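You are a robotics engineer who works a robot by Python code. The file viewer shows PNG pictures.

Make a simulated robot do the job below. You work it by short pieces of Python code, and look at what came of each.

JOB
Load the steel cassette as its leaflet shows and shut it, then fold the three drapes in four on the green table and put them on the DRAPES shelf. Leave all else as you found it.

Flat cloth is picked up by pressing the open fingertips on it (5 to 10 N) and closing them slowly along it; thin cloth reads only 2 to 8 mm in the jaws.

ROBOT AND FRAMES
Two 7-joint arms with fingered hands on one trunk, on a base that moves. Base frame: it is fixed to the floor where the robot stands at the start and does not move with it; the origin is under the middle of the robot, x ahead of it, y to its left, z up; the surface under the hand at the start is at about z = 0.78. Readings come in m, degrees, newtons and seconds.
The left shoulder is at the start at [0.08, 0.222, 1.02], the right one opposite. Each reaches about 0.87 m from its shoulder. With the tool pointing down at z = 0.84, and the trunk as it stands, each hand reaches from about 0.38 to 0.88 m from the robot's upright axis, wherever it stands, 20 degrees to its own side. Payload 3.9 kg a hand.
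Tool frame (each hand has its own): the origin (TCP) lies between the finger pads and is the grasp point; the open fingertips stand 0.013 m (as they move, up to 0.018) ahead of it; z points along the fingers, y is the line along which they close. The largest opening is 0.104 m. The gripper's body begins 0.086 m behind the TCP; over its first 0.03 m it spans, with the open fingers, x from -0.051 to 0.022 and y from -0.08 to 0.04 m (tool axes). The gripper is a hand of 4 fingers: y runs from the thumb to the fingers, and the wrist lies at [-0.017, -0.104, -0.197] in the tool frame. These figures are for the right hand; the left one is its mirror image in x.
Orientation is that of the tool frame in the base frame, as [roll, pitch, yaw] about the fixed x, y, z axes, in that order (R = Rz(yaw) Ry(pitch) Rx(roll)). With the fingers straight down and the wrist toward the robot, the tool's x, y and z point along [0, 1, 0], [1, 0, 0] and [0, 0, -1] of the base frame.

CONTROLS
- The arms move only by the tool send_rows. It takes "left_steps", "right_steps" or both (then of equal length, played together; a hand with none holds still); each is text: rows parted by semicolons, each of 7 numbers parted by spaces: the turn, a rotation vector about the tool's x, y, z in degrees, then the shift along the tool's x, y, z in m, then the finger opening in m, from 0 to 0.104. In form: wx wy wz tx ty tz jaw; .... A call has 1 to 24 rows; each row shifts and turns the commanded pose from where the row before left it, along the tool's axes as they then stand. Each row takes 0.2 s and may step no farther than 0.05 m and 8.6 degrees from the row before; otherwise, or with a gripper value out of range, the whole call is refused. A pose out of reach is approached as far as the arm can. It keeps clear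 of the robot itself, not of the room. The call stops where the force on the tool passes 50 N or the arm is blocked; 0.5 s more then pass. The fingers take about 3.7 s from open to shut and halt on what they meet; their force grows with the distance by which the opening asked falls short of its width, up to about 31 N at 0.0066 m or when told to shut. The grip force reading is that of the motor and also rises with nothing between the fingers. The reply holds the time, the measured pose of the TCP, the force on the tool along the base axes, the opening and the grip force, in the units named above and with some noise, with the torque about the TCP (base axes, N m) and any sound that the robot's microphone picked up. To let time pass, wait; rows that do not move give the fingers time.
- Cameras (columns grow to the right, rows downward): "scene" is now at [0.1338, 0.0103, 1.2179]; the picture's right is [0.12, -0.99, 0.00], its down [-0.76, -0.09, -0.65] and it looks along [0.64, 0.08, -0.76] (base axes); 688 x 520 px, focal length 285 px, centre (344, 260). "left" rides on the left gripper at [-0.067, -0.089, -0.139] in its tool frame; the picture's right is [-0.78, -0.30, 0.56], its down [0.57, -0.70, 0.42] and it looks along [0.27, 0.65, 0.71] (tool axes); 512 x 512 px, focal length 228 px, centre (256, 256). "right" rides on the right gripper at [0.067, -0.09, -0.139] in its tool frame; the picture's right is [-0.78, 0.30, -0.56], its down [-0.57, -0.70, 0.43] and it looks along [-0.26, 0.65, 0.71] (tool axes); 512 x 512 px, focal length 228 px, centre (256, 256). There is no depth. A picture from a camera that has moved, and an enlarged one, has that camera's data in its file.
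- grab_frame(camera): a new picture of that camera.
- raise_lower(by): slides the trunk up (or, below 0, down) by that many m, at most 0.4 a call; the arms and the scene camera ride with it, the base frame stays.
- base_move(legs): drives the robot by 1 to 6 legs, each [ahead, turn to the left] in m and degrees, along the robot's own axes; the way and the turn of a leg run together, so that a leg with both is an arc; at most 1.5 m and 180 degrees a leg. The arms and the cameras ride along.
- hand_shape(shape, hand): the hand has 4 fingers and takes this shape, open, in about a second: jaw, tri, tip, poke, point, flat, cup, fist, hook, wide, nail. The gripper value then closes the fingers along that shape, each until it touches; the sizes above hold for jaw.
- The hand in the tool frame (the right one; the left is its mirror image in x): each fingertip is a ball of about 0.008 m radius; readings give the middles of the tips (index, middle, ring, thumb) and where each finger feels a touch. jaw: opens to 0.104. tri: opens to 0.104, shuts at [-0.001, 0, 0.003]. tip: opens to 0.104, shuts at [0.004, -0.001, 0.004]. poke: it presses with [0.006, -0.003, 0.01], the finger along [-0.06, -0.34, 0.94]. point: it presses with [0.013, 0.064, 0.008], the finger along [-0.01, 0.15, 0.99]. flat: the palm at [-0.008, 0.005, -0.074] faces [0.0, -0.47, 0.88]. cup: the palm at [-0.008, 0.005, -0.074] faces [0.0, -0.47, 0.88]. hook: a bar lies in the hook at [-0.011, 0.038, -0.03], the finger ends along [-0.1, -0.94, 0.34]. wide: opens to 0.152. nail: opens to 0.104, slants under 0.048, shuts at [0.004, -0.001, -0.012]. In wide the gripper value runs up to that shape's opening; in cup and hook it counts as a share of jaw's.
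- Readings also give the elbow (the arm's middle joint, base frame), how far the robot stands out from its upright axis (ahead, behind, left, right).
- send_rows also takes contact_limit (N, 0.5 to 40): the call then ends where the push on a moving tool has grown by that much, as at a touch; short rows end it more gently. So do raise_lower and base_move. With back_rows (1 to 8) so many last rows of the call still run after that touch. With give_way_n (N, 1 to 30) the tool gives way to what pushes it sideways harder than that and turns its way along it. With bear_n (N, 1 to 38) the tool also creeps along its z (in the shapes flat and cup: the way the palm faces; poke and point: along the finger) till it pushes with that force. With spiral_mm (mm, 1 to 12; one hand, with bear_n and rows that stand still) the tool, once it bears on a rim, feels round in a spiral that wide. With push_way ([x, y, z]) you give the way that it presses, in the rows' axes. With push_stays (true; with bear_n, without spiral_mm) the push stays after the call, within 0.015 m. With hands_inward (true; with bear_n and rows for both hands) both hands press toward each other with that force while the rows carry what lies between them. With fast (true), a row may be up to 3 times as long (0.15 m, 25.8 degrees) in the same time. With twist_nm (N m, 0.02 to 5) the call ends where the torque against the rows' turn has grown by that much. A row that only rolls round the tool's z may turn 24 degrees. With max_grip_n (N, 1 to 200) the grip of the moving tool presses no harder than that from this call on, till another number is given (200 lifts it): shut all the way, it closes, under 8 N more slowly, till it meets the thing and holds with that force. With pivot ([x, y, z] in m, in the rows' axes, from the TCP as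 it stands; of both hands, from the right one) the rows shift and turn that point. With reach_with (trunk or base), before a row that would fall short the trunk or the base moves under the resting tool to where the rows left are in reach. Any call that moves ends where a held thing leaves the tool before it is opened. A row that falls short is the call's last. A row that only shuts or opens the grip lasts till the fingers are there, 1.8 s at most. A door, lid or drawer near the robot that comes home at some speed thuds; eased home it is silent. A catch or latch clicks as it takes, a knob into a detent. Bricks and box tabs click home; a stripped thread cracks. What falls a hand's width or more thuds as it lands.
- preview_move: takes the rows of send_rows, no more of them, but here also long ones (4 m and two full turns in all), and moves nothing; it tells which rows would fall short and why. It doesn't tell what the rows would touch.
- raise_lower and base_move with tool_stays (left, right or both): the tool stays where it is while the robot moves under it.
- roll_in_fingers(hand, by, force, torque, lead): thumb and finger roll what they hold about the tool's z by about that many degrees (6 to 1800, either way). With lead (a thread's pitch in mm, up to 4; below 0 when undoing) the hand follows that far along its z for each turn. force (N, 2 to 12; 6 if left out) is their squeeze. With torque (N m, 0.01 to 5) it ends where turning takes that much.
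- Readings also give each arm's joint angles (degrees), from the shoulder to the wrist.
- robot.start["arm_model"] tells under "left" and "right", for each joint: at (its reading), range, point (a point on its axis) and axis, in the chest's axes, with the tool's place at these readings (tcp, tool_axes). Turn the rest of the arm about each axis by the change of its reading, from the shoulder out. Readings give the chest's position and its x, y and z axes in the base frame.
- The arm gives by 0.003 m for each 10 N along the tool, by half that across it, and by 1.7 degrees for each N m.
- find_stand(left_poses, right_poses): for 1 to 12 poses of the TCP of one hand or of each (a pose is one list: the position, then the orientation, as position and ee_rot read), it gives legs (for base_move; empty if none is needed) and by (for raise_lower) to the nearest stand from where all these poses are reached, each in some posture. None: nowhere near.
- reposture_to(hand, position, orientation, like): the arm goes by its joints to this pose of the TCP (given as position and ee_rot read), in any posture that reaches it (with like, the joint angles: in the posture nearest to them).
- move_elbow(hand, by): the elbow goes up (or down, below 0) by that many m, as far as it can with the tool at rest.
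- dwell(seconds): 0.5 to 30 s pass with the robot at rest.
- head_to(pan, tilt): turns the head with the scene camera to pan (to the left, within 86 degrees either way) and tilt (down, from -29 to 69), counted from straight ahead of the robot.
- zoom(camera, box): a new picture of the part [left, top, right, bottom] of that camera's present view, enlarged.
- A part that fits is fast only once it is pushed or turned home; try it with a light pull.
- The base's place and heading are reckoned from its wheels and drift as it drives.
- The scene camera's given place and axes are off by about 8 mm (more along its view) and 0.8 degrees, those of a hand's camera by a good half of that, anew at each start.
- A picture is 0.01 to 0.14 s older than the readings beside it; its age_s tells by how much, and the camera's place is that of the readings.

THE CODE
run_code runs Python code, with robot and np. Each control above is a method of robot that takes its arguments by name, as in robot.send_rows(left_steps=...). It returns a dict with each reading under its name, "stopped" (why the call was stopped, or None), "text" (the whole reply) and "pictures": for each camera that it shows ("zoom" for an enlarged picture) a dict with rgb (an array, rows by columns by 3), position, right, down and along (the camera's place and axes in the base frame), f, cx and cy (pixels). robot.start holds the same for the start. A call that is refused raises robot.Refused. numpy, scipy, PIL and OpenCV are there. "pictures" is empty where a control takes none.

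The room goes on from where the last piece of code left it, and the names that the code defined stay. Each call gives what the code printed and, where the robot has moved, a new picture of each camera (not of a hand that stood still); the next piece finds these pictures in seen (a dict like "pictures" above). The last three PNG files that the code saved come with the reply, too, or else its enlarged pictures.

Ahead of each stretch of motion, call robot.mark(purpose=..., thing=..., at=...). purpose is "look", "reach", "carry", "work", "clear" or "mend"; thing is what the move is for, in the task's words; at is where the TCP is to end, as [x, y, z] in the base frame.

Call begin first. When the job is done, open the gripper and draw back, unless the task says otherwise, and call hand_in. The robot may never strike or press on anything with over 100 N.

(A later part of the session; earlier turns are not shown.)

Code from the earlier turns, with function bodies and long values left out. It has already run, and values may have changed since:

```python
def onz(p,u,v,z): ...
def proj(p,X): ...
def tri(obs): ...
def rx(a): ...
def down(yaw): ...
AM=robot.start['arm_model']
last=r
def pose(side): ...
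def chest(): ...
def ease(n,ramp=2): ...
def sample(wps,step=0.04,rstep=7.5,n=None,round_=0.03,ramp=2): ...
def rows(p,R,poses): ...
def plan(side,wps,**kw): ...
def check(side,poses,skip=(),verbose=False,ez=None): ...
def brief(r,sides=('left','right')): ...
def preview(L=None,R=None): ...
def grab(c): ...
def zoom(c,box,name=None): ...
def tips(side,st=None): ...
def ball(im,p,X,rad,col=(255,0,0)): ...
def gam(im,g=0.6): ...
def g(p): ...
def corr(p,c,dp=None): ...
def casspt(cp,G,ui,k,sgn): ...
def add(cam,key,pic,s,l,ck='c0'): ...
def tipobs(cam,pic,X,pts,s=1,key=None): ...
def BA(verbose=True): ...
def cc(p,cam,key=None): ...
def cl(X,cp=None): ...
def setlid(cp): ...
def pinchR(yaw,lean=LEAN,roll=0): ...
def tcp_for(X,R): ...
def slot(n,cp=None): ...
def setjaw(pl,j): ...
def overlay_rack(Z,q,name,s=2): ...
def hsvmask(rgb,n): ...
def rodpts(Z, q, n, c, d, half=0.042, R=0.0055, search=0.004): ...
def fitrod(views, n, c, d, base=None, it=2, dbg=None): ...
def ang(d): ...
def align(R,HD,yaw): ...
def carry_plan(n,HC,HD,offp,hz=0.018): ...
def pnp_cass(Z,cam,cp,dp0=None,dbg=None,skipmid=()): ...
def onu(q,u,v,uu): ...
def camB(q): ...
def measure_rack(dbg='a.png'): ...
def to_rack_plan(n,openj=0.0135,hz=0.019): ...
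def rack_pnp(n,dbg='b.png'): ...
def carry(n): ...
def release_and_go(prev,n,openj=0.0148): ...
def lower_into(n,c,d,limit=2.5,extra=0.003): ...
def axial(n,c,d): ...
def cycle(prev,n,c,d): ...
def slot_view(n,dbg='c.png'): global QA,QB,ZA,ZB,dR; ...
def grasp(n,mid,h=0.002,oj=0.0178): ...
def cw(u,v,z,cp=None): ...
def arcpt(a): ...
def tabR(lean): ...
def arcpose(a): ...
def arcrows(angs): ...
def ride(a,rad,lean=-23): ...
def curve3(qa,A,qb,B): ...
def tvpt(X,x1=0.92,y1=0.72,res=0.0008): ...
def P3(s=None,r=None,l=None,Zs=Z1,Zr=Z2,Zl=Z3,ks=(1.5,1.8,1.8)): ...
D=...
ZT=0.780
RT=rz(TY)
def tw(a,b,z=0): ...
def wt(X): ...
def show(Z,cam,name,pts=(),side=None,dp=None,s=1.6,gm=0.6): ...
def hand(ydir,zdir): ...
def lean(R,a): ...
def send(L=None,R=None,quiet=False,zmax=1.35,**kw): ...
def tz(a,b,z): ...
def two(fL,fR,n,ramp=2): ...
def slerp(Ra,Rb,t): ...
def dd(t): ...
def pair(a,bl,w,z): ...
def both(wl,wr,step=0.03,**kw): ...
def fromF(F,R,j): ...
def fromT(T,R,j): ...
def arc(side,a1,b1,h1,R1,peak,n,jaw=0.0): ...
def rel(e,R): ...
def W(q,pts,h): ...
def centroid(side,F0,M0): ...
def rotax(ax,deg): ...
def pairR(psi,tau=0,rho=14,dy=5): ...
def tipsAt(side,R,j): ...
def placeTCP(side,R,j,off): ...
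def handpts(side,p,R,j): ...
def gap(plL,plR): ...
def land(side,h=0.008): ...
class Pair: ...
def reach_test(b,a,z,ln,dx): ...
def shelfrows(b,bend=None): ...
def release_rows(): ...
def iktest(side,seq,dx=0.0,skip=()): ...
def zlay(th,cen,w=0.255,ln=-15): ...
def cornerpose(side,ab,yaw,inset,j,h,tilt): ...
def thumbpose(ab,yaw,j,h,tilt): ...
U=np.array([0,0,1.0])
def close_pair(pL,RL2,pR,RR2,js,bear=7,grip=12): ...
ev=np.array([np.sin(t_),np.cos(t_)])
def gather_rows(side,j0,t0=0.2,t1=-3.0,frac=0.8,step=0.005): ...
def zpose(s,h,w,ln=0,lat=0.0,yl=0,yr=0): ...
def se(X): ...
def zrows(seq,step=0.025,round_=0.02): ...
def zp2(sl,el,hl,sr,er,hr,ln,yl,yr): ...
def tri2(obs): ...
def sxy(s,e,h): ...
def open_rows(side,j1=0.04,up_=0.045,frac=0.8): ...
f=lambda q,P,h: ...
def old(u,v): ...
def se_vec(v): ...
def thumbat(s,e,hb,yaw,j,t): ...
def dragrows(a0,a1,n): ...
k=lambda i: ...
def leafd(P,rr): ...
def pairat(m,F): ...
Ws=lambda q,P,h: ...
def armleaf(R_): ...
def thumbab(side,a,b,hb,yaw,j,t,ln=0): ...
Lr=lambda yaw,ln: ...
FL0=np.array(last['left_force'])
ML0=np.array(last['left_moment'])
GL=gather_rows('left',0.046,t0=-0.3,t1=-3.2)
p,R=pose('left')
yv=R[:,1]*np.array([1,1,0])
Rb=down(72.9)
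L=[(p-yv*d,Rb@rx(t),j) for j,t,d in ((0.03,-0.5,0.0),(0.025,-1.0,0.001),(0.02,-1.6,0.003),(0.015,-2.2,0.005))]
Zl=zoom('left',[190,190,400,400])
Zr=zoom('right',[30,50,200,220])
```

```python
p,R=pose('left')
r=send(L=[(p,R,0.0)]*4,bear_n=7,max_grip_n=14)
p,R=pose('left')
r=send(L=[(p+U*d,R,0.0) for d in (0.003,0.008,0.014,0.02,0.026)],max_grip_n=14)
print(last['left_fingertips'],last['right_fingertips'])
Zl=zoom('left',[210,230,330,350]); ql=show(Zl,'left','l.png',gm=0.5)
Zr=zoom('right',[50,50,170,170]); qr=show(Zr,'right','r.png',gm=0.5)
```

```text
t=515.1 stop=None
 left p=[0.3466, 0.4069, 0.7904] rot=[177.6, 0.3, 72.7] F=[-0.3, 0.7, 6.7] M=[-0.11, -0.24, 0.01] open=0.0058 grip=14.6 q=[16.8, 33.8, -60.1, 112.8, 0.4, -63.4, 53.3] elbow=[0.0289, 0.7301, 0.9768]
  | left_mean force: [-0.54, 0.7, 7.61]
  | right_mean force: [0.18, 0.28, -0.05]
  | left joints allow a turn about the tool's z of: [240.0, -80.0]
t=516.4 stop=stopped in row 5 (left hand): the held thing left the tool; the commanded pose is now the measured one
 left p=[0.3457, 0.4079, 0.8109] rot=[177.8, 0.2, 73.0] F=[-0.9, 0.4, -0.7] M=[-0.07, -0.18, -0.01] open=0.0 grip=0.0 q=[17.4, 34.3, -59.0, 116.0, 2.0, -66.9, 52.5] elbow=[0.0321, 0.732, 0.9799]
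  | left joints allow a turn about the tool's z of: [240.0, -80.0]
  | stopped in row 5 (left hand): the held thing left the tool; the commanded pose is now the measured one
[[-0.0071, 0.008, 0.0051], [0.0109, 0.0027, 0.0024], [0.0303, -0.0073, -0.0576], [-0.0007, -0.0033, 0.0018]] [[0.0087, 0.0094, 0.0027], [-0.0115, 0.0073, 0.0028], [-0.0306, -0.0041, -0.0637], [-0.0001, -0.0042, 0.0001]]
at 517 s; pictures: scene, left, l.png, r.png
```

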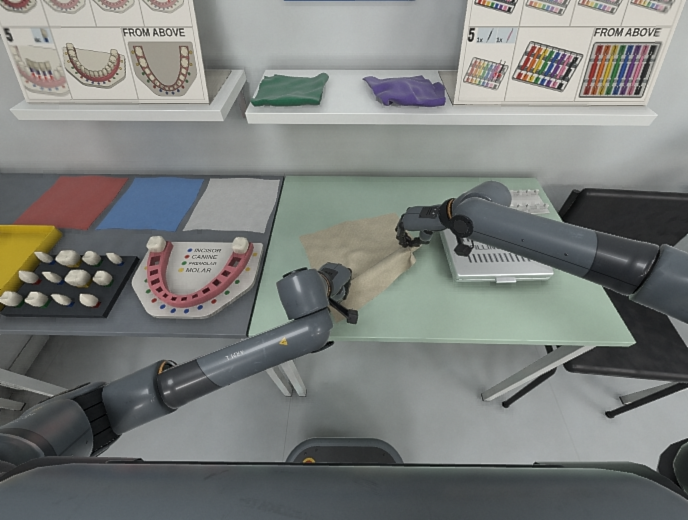

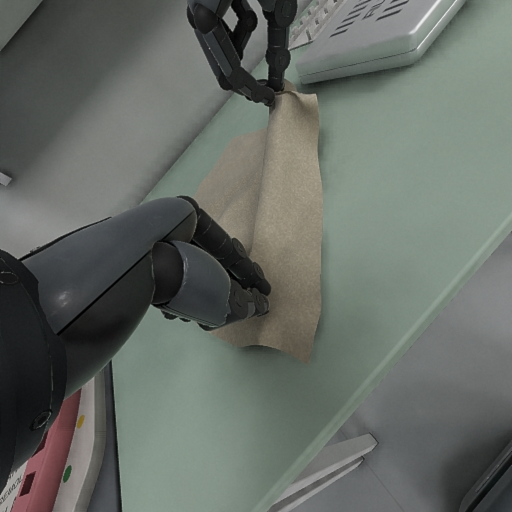

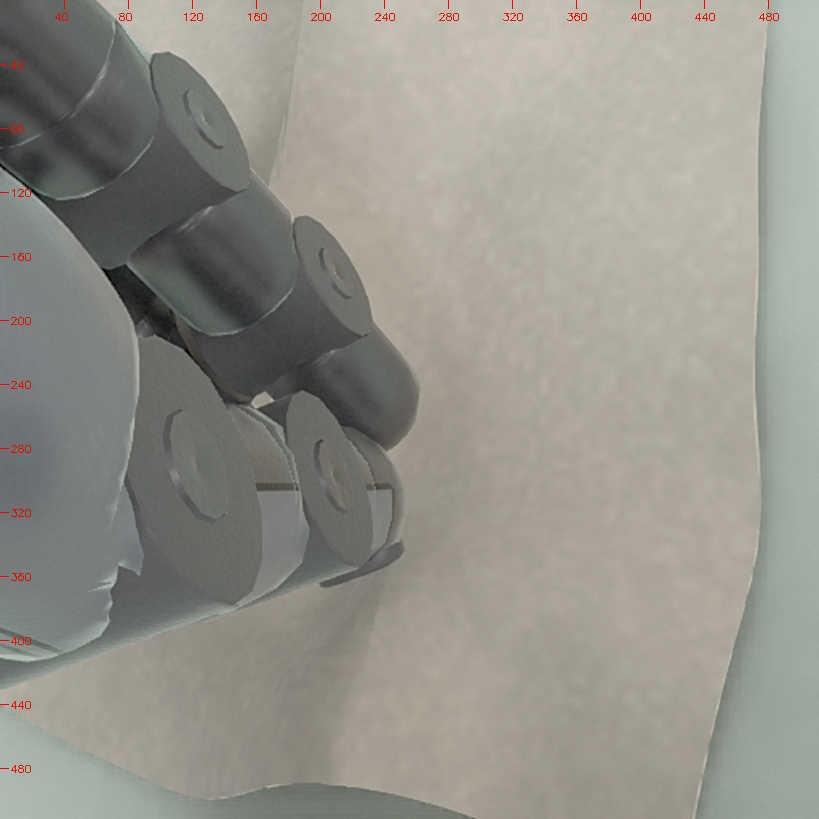

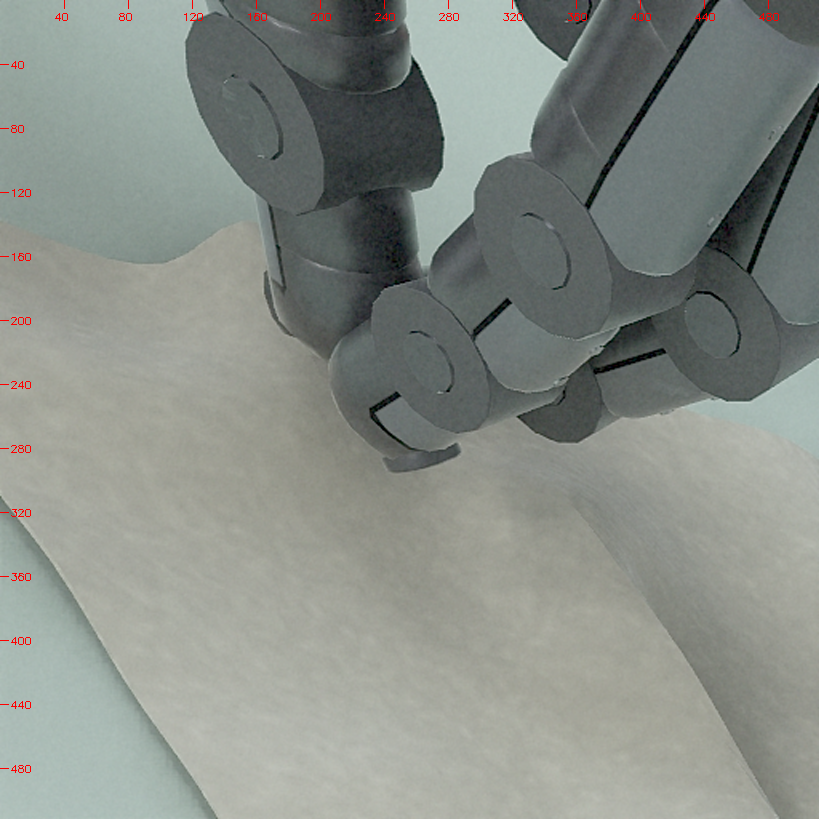

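```python
Zl=zoom('left',[190,190,400,400]); ql=show(Zl,'left','l.png',gm=0.6)
Zr=zoom('right',[20,30,200,210]); qr=show(Zr,'right','r.png',gm=0.6)
Zs=zoom('scene',[280,195,450,335]); qs=show(Zs,'scene','s.png',dp=D['s8'],gm=0.8)
```

```text
at 518 s; pictures: l.png, r.png, s.png
```

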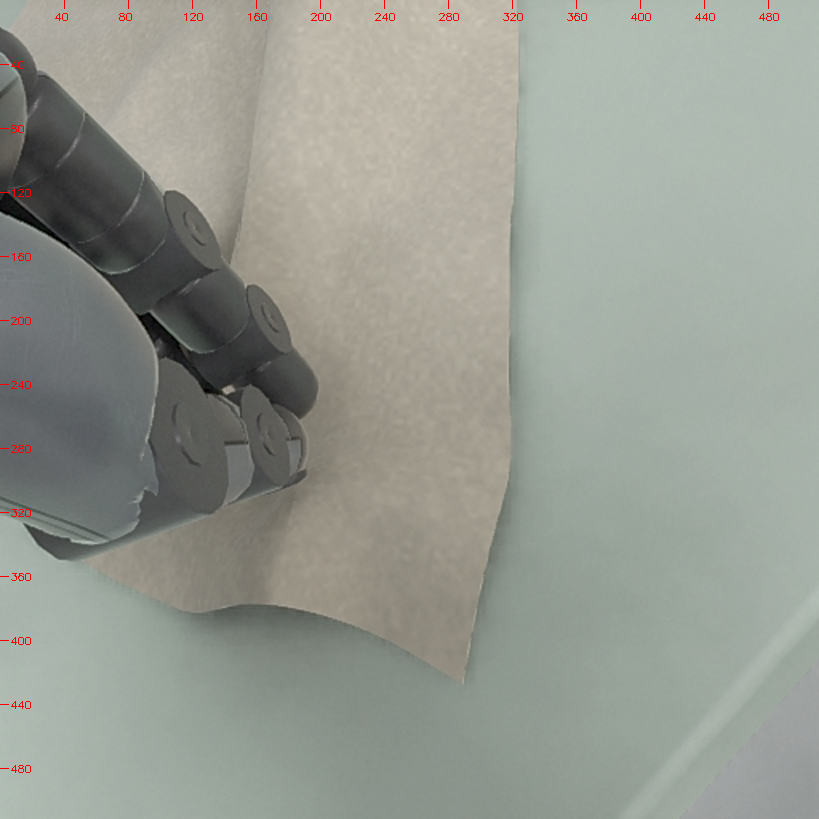

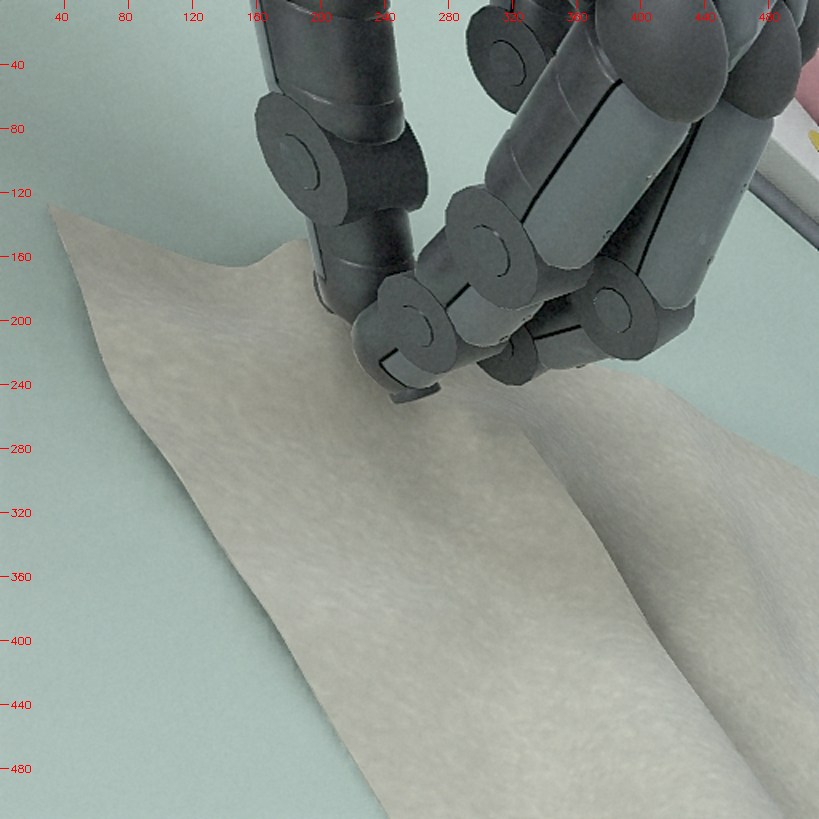

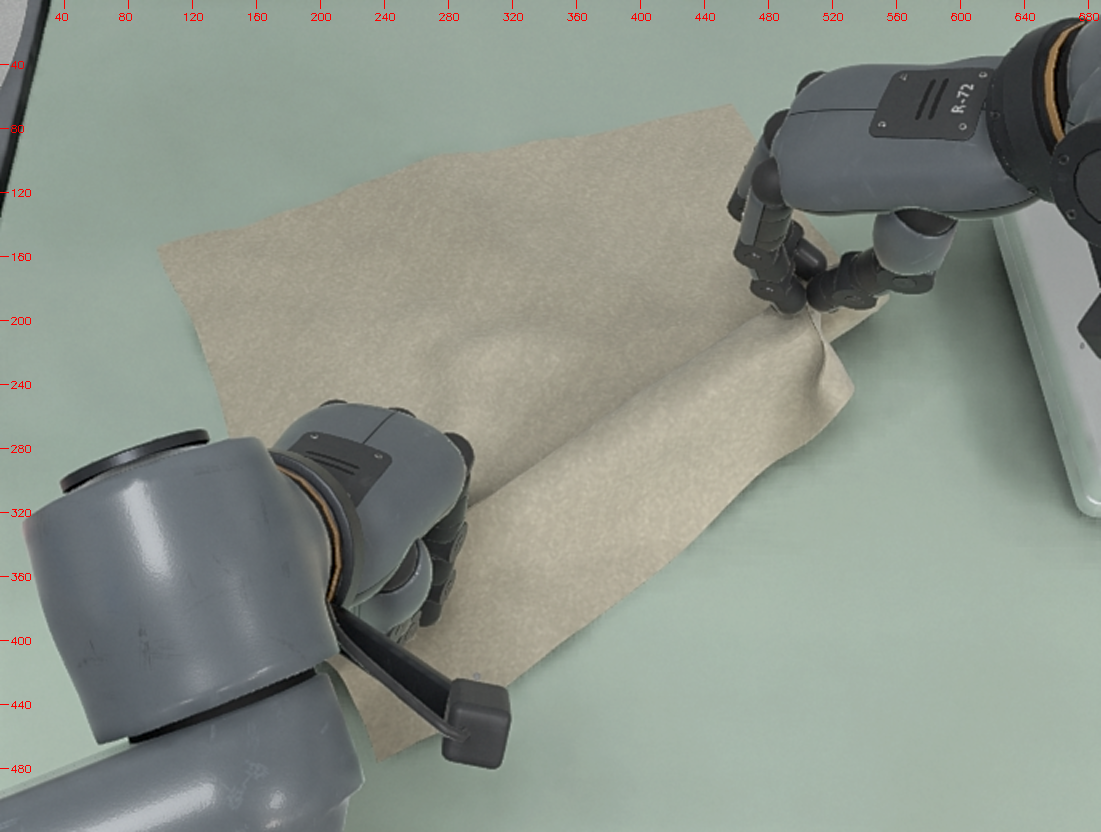

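```python
X,e=tri([(ql,289,428),(qr,30,127),(qs,235,476)]); print('NL',wt(X),e,W(ql,[(289,428)],0.002))
print('hem',W(ql,[(319,290),(319,150),(325,0)],0.003),'side',W(ql,[(240,398),(122,383),(50,350)],0.002),W(ql,[(165,377)],0.012))
X,e=tri([(ql,165,377),(qr,187,149)]); print('hump',wt(X),e)
print('far',W(qs,[(99,155),(457,64)],0.002))
```

```text
NL [0.0326 0.2    0.0021] [0.0027, 0.0012, 0.002] [[0.033, 0.197]]
hem [[0.052, 0.233], [0.086, 0.271], [0.132, 0.327]] side [[0.05, 0.192], [0.087, 0.162], [0.124, 0.143]] [[0.069, 0.18]]
hump [0.0665 0.181  0.0131] [0.0015, 0.0015]
far [[0.308, 0.083], [0.417, 0.38]]
at 518 s; pictures: none, as the robot has not moved
```

```python
j0=0.044; TL0=np.array([0.0573,0.2103])
w1=thumbab('left',*TL0,0.036,124,j0,0.0); w2=thumbab('left',*TL0,0.016,124,j0,0.0)
p,R=pose('left')
L=plan('left',[(p+U*0.008,slerp(R,w1[1],0.2),0.01),w1,w2],step=0.012,rstep=7,round_=0.008)
L=[(p,R,min(j0,0.007*(i+1))) for i,(p,R,j) in enumerate(L)]
print(len(L),gap(L,[(*pose('right'),0.0)]*len(L)).min()); check('left',L)
robot.mark(purpose='mend',thing='beige drape',at=[float(x) for x in w2[0]])
r=send(L=L)
FL0=np.array(last['left_force']); ML0=np.array(last['left_moment'])
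Zl=zoom('left',[190,190,400,400]); ql=show(Zl,'left','l.png',gm=0.6,side='left',pts=land('left',0.002))
Zr=zoom('right',[20,30,200,210]); qr=show(Zr,'right','r.png',gm=0.6)
```

```text
11 0.122
end q [ 14.  13. -57. 102. -18. -98.  88.] {'table': (0.033, 'hand', 10), 'shelf': (0.301, 'hand', 1), 'shelf2': (0.367, 'hand', 3), 'wall': (0.467, 'hand', 0), 'cass': (0.246, 'cam', 10), 'model': (0.148, 'fore', 0), 'leaflet': (0.417, 'cam', 8), 'leaflet2': (0.441, 'hand', 5)}
t=520.9 stop=None
 left p=[0.3428, 0.4184, 0.7989] rot=[-180.0, 0.1, 124.1] F=[-1.0, 0.5, -0.4] M=[-0.05, -0.18, -0.04] open=0.0434 grip=0.0 q=[13.6, 12.6, -56.1, 101.9, -19.2, -97.8, 87.2] elbow=[0.0211, 0.63, 0.9389]
  | left joints allow a turn about the tool's z of: [290.0, -30.0]
at 521 s; pictures: scene, left, l.png, r.png
```

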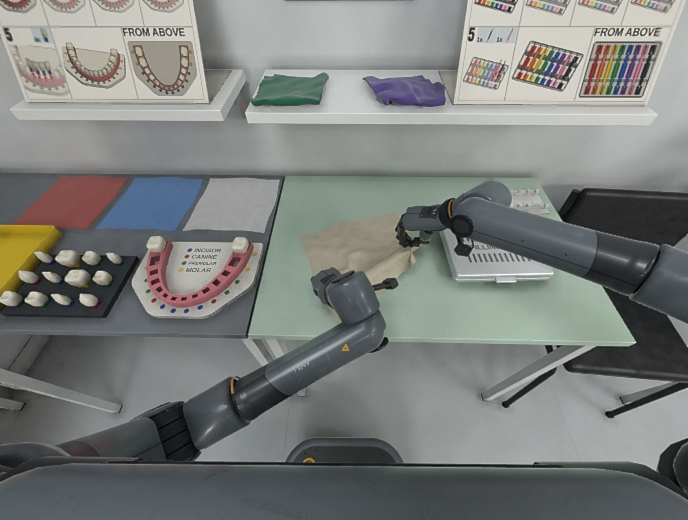

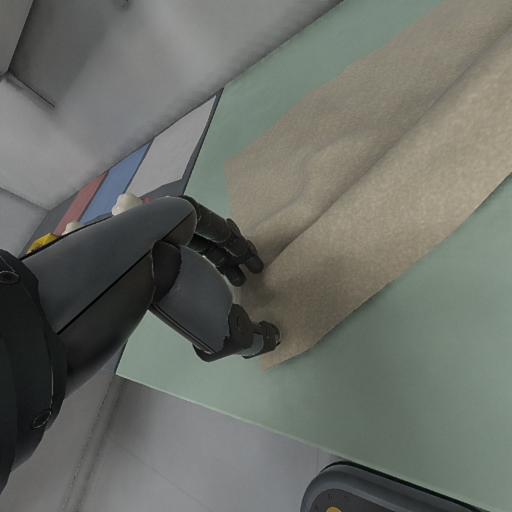

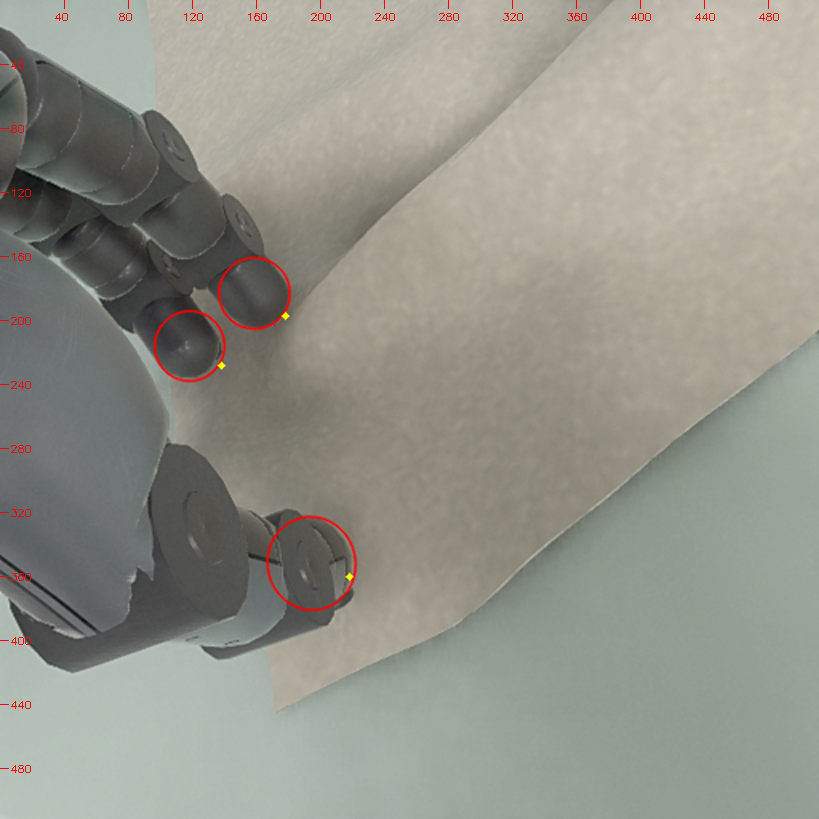

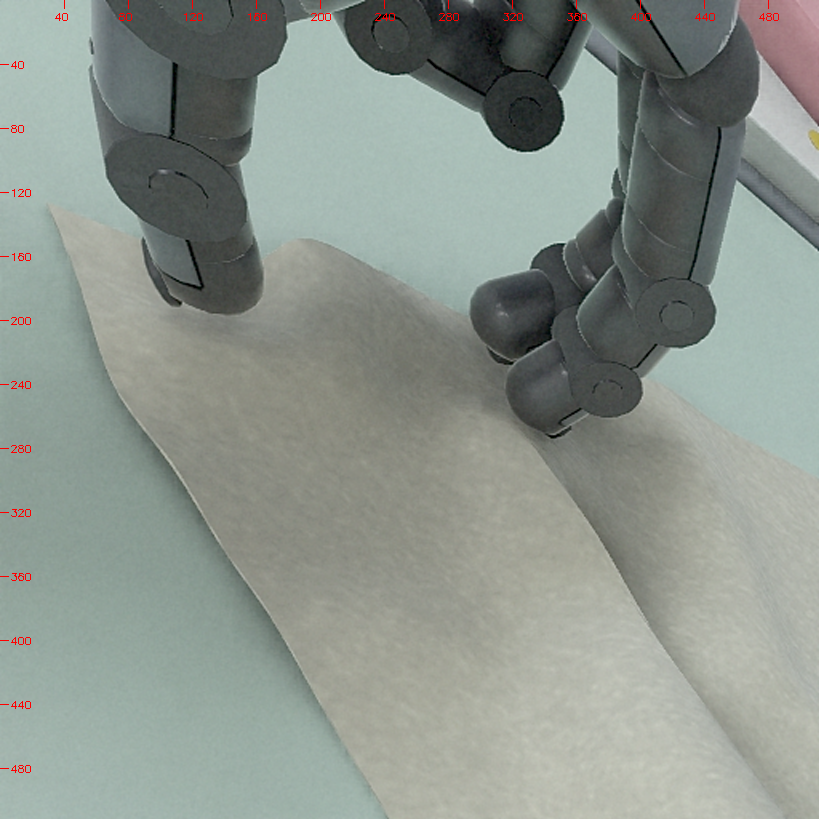

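```python
p,R=pose('left'); Rb=down(124)
r=send(L=[(p-U*0.003,Rb@rx(-0.2),j0)]*5,bear_n=9,quiet=True)
print(centroid('left',FL0,ML0))
p,R=pose('left')
r=send(L=[(p,Rb@rx(t),j) for j,t in ((0.04,-0.7),(0.036,-1.2),(0.032,-1.8),(0.028,-2.3))],bear_n=9,max_grip_n=14)
print(centroid('left',FL0,ML0),last['left_fingertips'])
Zl=zoom('left',[190,190,400,400]); ql=show(Zl,'left','l.png',gm=0.6)
Zr=zoom('right',[20,30,200,210]); qr=show(Zr,'right','r.png',gm=0.6)
```

```text
(array([0.006 , 0.0155]), array([-0.4,  1.2,  9.5]))
t=523.4 stop=None
 left p=[0.3441, 0.4189, 0.7887] rot=[177.7, 0.0, 123.9] F=[0.5, 0.9, 8.5] M=[-0.04, -0.28, -0.03] open=0.0203 grip=4.2 q=[13.4, 12.8, -57.5, 99.8, -21.5, -95.9, 88.9] elbow=[0.0189, 0.6307, 0.9392]
  | left joints allow a turn about the tool's z of: [290.0, -30.0]
(array([-0.0053,  0.0099]), array([1.5, 0.4, 8.9])) [[-0.0077, 0.015, 0.0029], [0.0111, 0.0145, 0.0019], [0.0301, -0.0072, -0.0621], [-0.0012, -0.0075, 0.0004]]
at 524 s; pictures: scene, left, l.png, r.png
```

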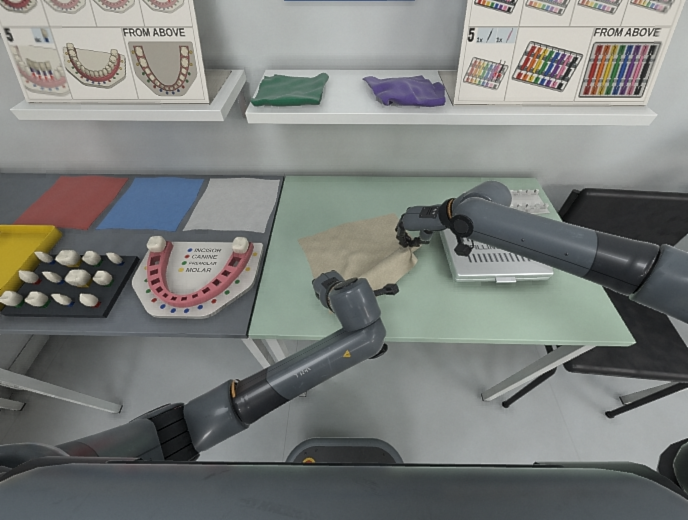

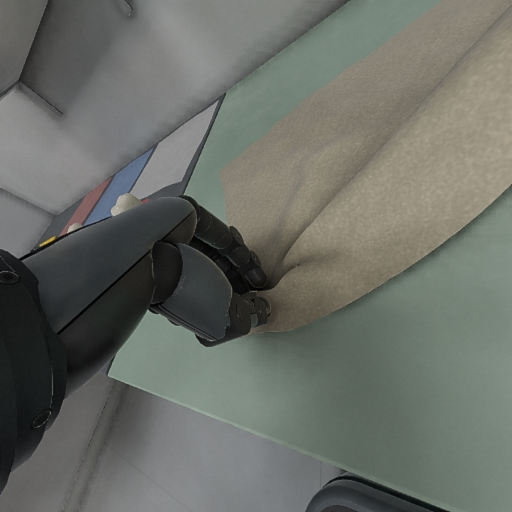

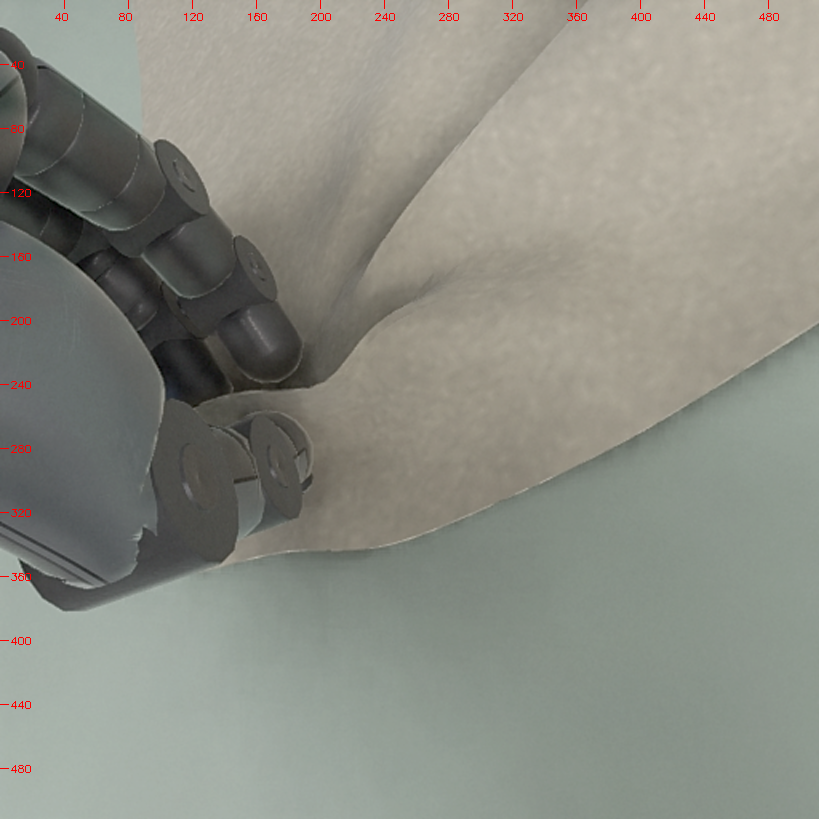

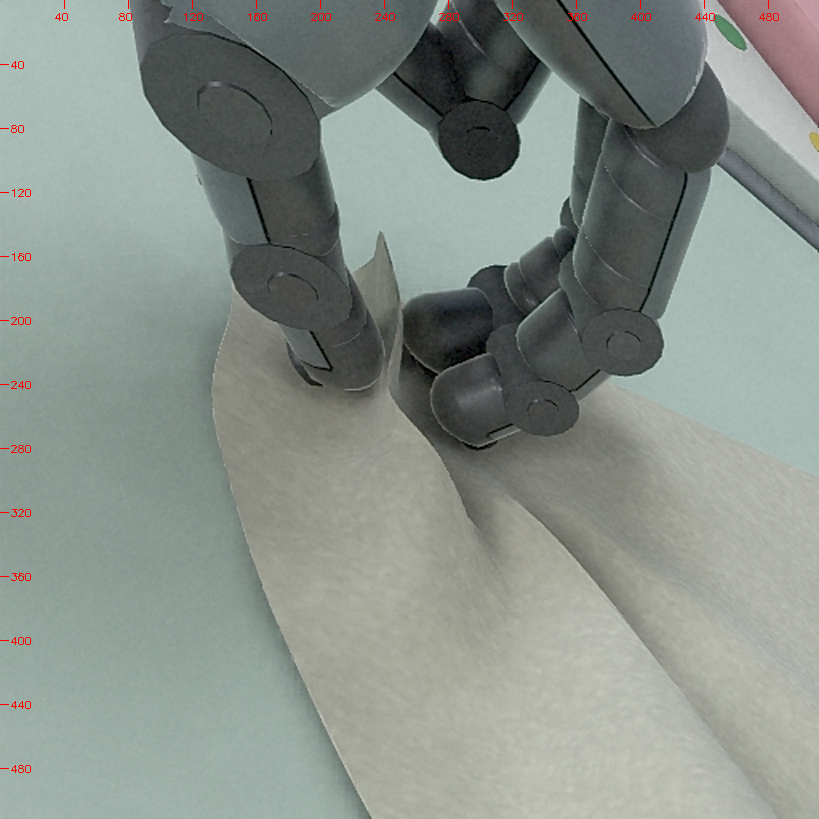

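```python
p,R=pose('left')
r=send(L=[(p,Rb@rx(t),j) for j,t in ((0.016,-3.0),(0.0,-3.6),(0.0,-4),(0.0,-4),(0.0,-4))],bear_n=8,max_grip_n=14)
p,R=pose('left')
r=send(L=[(p+U*d,R,0.0) for d in (0.003,0.008,0.015,0.023,0.031)],max_grip_n=14)
print(last['left_fingertips'])
Zl=zoom('left',[210,230,330,350]); ql=show(Zl,'left','l.png',gm=0.5)
Zr=zoom('right',[30,30,190,190]); qr=show(Zr,'right','r.png',gm=0.5)
```

```text
t=524.8 stop=None
 left p=[0.3435, 0.418, 0.7888] rot=[176.1, 0.0, 123.8] F=[-2.2, -0.2, 10.1] M=[-0.06, -0.17, -0.06] open=0.0121 grip=14.3 q=[13.4, 13.0, -58.5, 99.4, -23.1, -95.8, 89.8] elbow=[0.0192, 0.6318, 0.9393]
  | left_mean force: [-0.62, -0.19, 7.69]
  | left_touch: [-, -, -, [-0.0054, -0.0073, 0.0116]]
  | right_mean force: [0.15, 0.33, -0.08]
  | left joints allow a turn about the tool's z of: [290.0, -30.0]
t=526.3 stop=None
 left p=[0.3429, 0.4187, 0.8151] rot=[176.4, -0.3, 123.8] F=[-0.9, 0.5, -0.4] M=[-0.05, -0.18, -0.08] open=0.0101 grip=13.7 q=[13.8, 12.4, -57.2, 103.1, -22.9, -99.7, 86.8] elbow=[0.022, 0.6291, 0.9389]
  | left joints allow a turn about the tool's z of: [290.0, -30.0]
[[-0.0075, 0.0109, 0.0027], [0.0119, 0.0099, 0.0024], [0.0301, -0.004, -0.0642], [-0.0011, -0.0047, -0.0001]]
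at 526 s; pictures: scene, left, l.png, r.png
```

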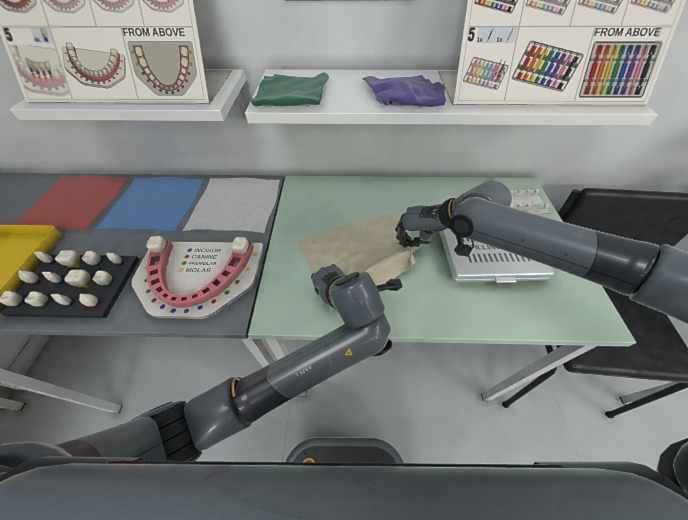

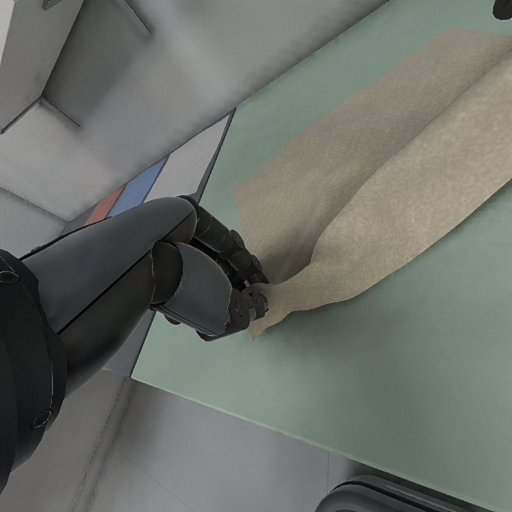

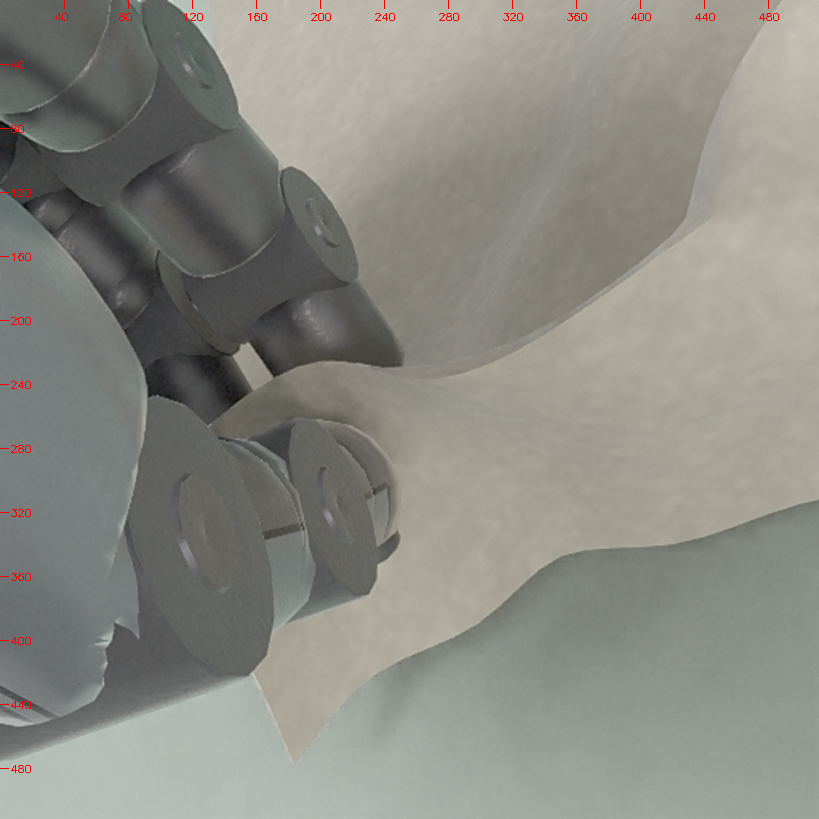

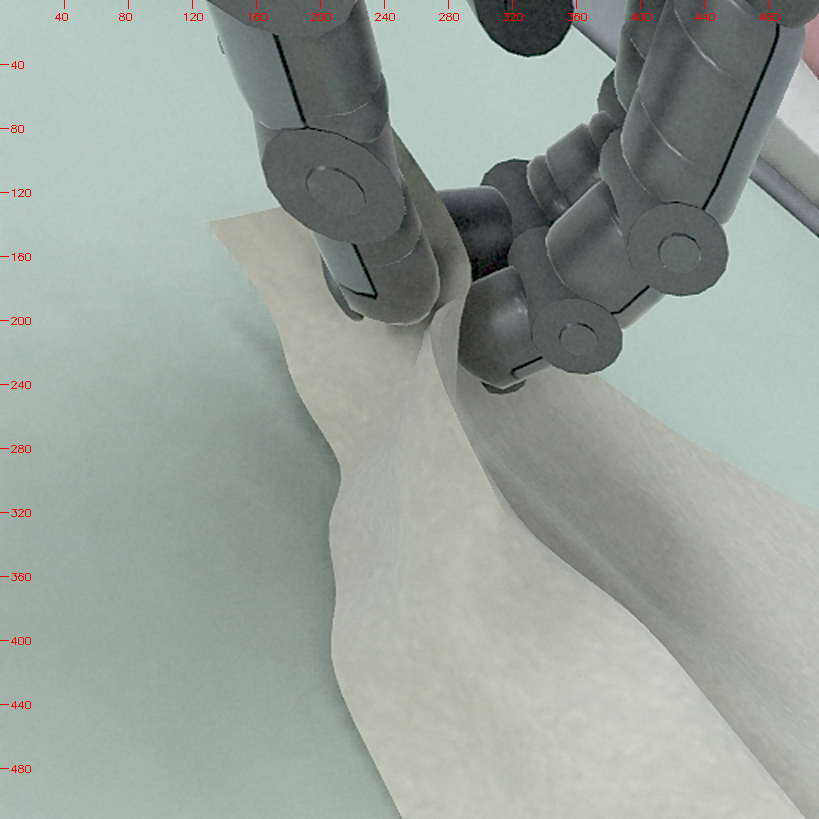

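```python
print(se(pose('left')[0]),se(pose('right')[0]))
plL,plR=zrows([(-0.055,0.11,0.24,-6,dict(yl=40,yr=-12)),(-0.06,0.20,0.244,-10,dict(yl=36,yr=-12)),(-0.07,0.30,0.246,-14,dict(yl=32,yr=-12))],step=0.025)
print(len(plL),np.round([np.linalg.norm(a[0]-b[0]) for a,b in zip(plL,plR)],3),gap(plL,plR).min()); a_=check('left',plL); b_=check('right',plR); preview(L=plL,R=plR); print(AM['left']['range'])
```

```text
[-0.059 -0.104  0.035] [-0.05   0.13   0.084]
13 [0.238 0.237 0.238 0.242 0.244 0.244 0.245 0.245 0.245 0.245 0.246 0.246
 0.246] 0.124
end q [  19.  -14.  -44.  122.  -51. -115.   36.] {'table': (0.058, 'hand', 0), 'shelf': (0.268, 'hand', 8), 'shelf2': (0.327, 'hand', 7), 'wall': (0.483, 'hand', 0), 'cass': (0.255, 'cam', 0), 'model': (0.163, 'hand', 0), 'leaflet': (0.416, 'hand', 9), 'leaflet2': (0.398, 'hand', 7)}
end q [ 53.  81. -43. 116. 105. -48. -26.] {'table': (0.107, 'hand', 0), 'shelf': (0.129, 'hand', 8), 'shelf2': (0.405, 'hand', 6), 'wall': (0.345, 'hand', 0), 'cass': (0.135, 'hand', 0), 'model': (0.368, 'hand', 0), 'leaflet': (0.184, 'hand', 9), 'leaflet2': (0.484, 'hand', 6)}
every row is in reach
left fingertips at the last pose, as now bent (base frame): [[0.336, 0.424, 1.079], [0.327, 0.441, 1.081], [0.294, 0.444, 1.143], [0.318, 0.424, 1.079]]
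right fingertips at the last pose, as now bent (base frame): [[0.464, 0.241, 1.078], [0.481, 0.232, 1.081], [0.481, 0.205, 1.145], [0.466, 0.226, 1.079]]
[[-66.0, 170.0], [-23.0, 147.0], [-147.0, 147.0], [2.0, 144.0], [-164.0, 164.0], [-115.0, 115.0], [-172.0, 172.0]]
at 526 s; pictures: scene
```

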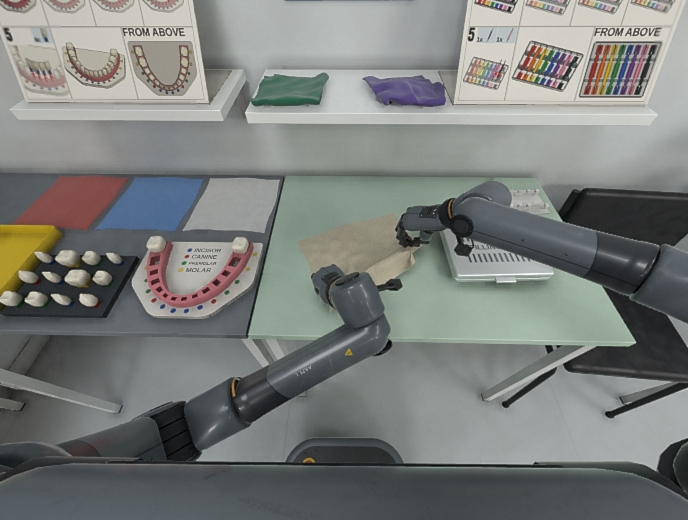

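```python
axe=RT@np.array([ev[0],-ev[1],0])
def zp3(sl,el,hl,lnl,yl,sr,er,hr,lnr,yr):
    return (sxy(sl,el,hl),rotax(axe,-lnl)@down(yl),0.0),(sxy(sr,er,hr),rotax(axe,-lnr)@down(yr),0.0)
def zgo(seq,step=0.025,round_=0.02):
    ws=[zp3(*x) for x in seq]; return both([w[0] for w in ws],[w[1] for w in ws],step=step,round_=round_)
plL,plR=zgo([(-0.055,-0.115,0.10,-12,121,-0.055,0.125,0.125,-8,158),(-0.06,-0.12,0.19,-22,117,-0.06,0.124,0.21,-10,158),(-0.07,-0.122,0.285,-30,113,-0.07,0.123,0.30,-12,158)])
print(len(plL),np.round([np.linalg.norm(a[0]-b[0]) for a,b in zip(plL,plR)],3),gap(plL,plR).min()); a_=check('left',plL); b_=check('right',plR)
robot.mark(purpose='work',thing='beige drape',at=[float(x) for x in plR[-1][0]])
r=send(L=plL,R=plR)
Zl=grab('left'); ql=show(Zl,'left','l.png',gm=0.6)
Zr=grab('right'); qr=show(Zr,'right','r.png',gm=0.6)
Zs=zoom('scene',[230,130,500,340]); qs=show(Zs,'scene','s.png',dp=D['s8'],gm=0.8)
```

```text
13 [0.24  0.24  0.241 0.243 0.244 0.244 0.245 0.245 0.245 0.245 0.245 0.245
 0.245] 0.124
end q [  24.    5.  -58.  124.  -50. -115.   52.] {'table': (0.058, 'hand', 0), 'shelf': (0.278, 'hand', 7), 'shelf2': (0.339, 'hand', 7), 'wall': (0.483, 'hand', 0), 'cass': (0.254, 'cam', 0), 'model': (0.164, 'hand', 0), 'leaflet': (0.419, 'hand', 9), 'leaflet2': (0.411, 'hand', 7)}
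end q [ 54.  81. -44. 115. 105. -49. -23.] {'table': (0.107, 'hand', 0), 'shelf': (0.127, 'hand', 7), 'shelf2': (0.405, 'hand', 7), 'wall': (0.345, 'hand', 0), 'cass': (0.134, 'hand', 0), 'model': (0.369, 'hand', 0), 'leaflet': (0.182, 'hand', 8), 'leaflet2': (0.484, 'hand', 7)}
t=529.6 stop=None
 left p=[0.3231, 0.4262, 1.0651] rot=[150.7, -6.5, 115.0] F=[-0.8, -0.1, -0.6] M=[0.06, -0.15, -0.04] open=0.0074 grip=14.0 q=[23.8, 5.2, -57.7, 123.3, -50.0, -115.4, 51.8] elbow=[0.07, 0.59, 0.9551]
 right p=[0.4678, 0.2288, 1.08] rot=[169.9, 6.4, 157.6] F=[0.4, 0.6, -0.2] M=[-0.04, 0.05, 0.01] open=0.0065 grip=13.6 q=[55.0, 80.7, -44.8, 115.3, 104.8, -49.2, -23.5] elbow=[0.1259, -0.102, 1.2331]
  | left joints allow a turn about the tool's z of: [310.0, -10.0]
  | right joints allow a turn about the tool's z of: [170.0, -170.0]
at 531 s; pictures: scene, right, left, l.png, r.png, s.png
```

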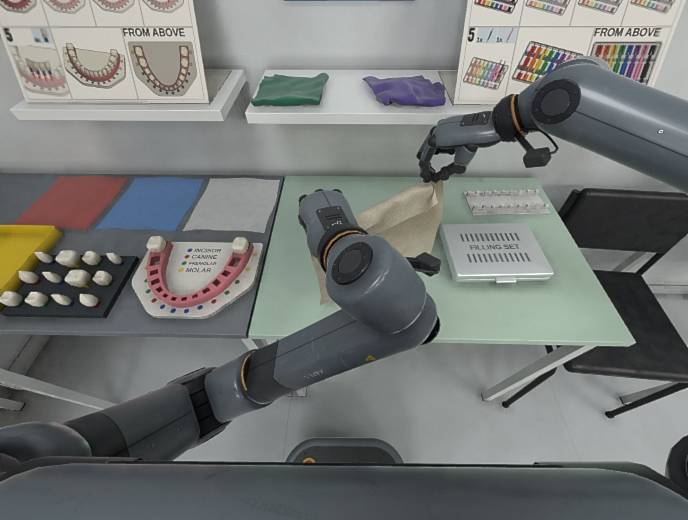

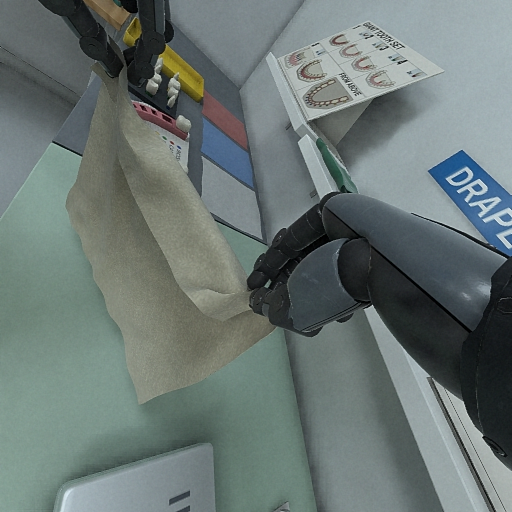

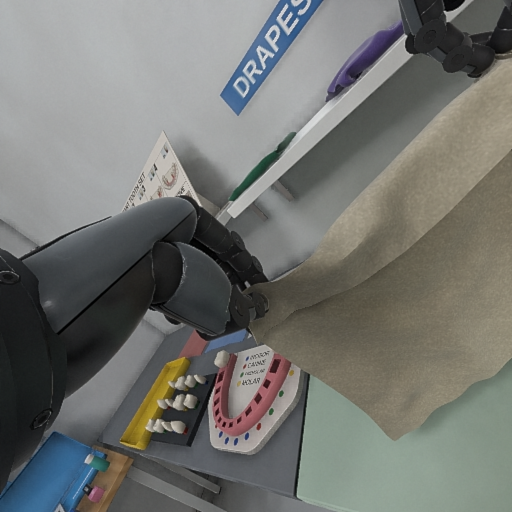

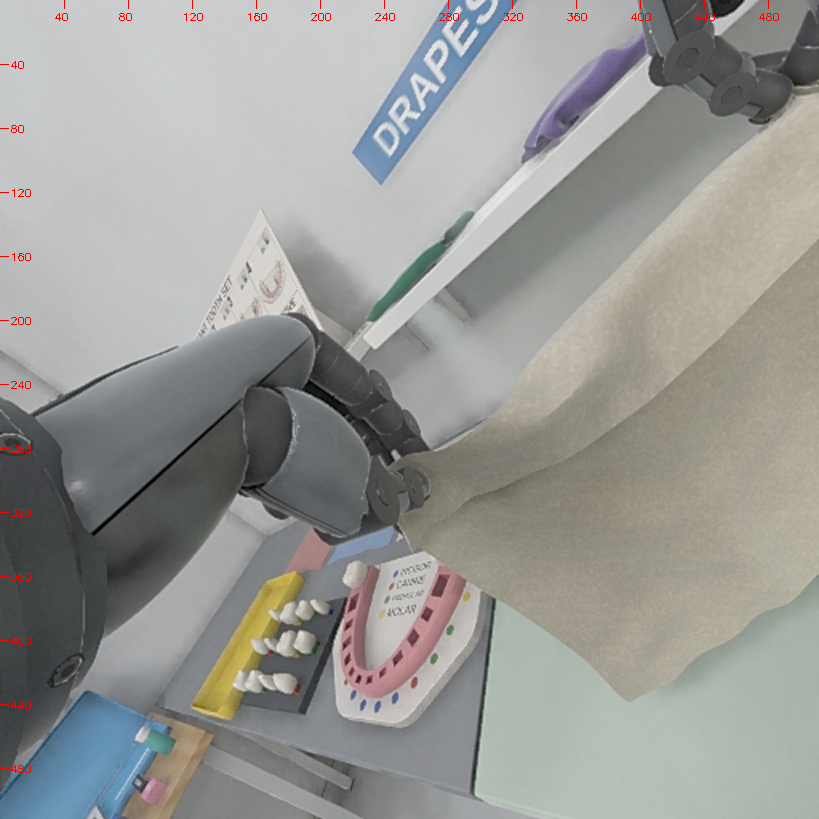

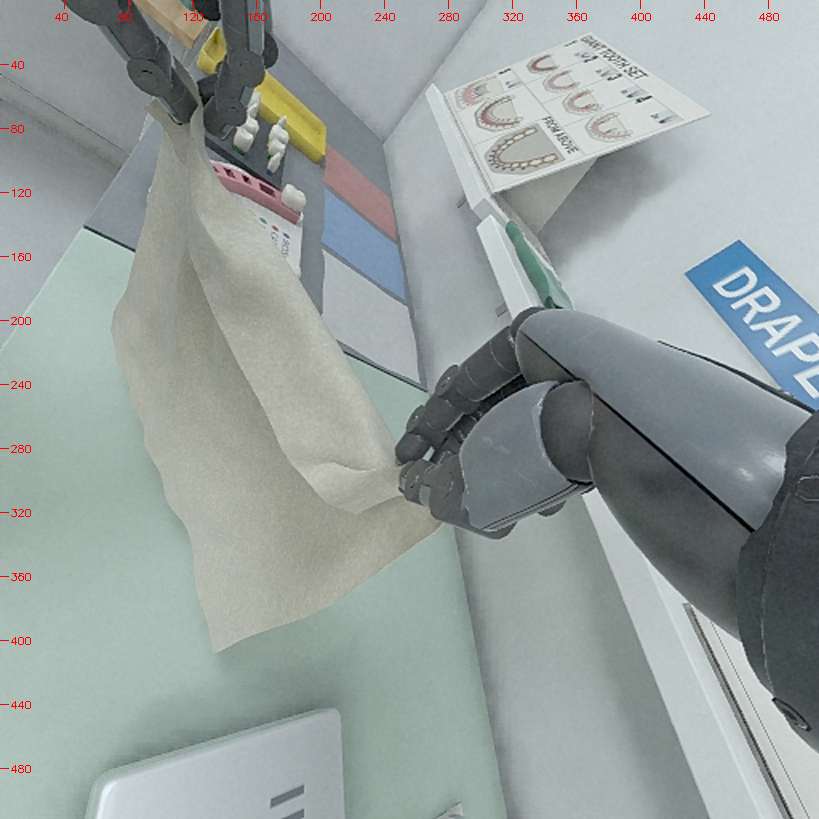

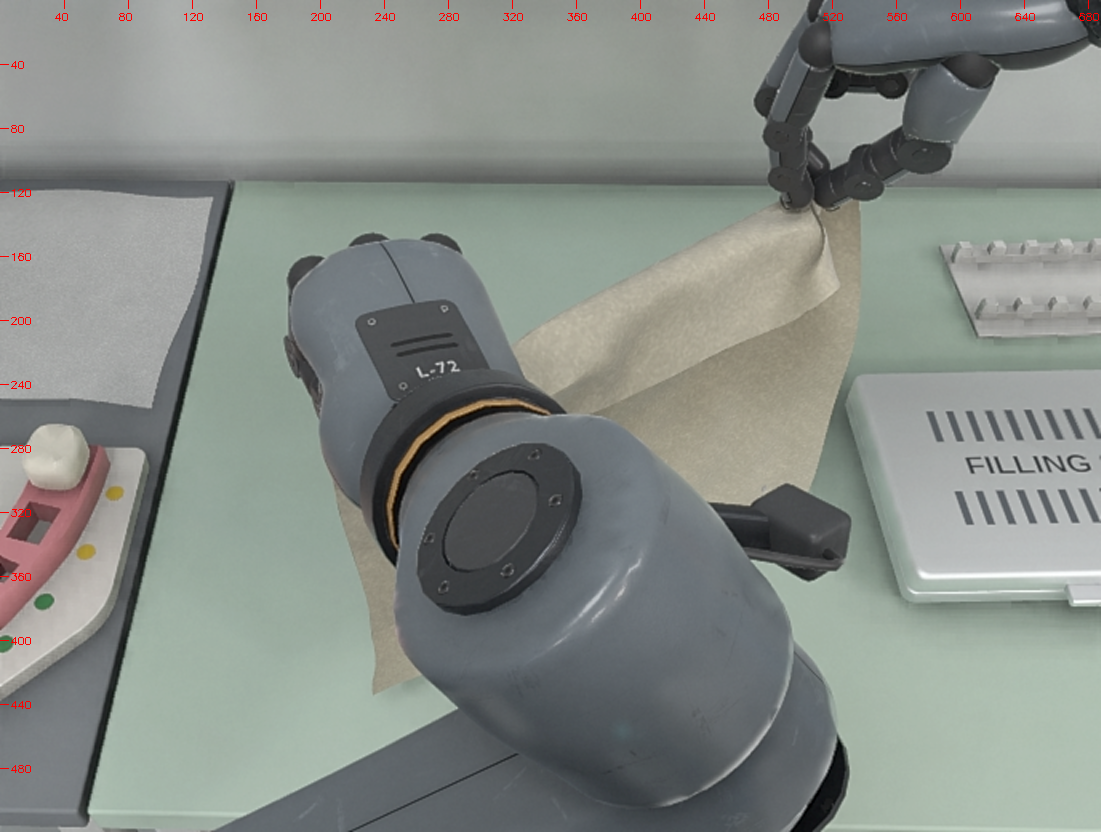

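```python
X,e=tri([(ql,395,438),(qr,70,205),(qs,233,433)]); print('LL',se(X),e)
for h in (0.0,0.02,0.03,0.04,0.06): 
    Y=onz(qr,134,408,ZT+h); print(h,se(Y),np.linalg.norm(Y-X).round(3),proj(qs,Y).round())
print(se(pose('left')[0]),se(pose('right')[0]))
X,e=tri([(qr,222,320),(qs,524,180)]); print('UR',se(X),e)
```

```text
LL [-0.062 -0.142  0.043] [0.0009, 0.0019, 0.0012]
0.0 [-0.077  0.18   0.   ] 0.324 [491. 325.]
0.02 [-0.084  0.177  0.02 ] 0.32 [497. 320.]
0.03 [-0.087  0.175  0.03 ] 0.318 [500. 317.]
0.04 [-0.09   0.174  0.04 ] 0.316 [503. 314.]
0.06 [-0.097  0.17   0.06 ] 0.314 [510. 307.]
[-0.071 -0.122  0.285] [-0.07   0.123  0.3  ]
UR [-0.091  0.124  0.26 ] [0.0068, 0.0068]
at 531 s; pictures: none, as the robot has not moved
```

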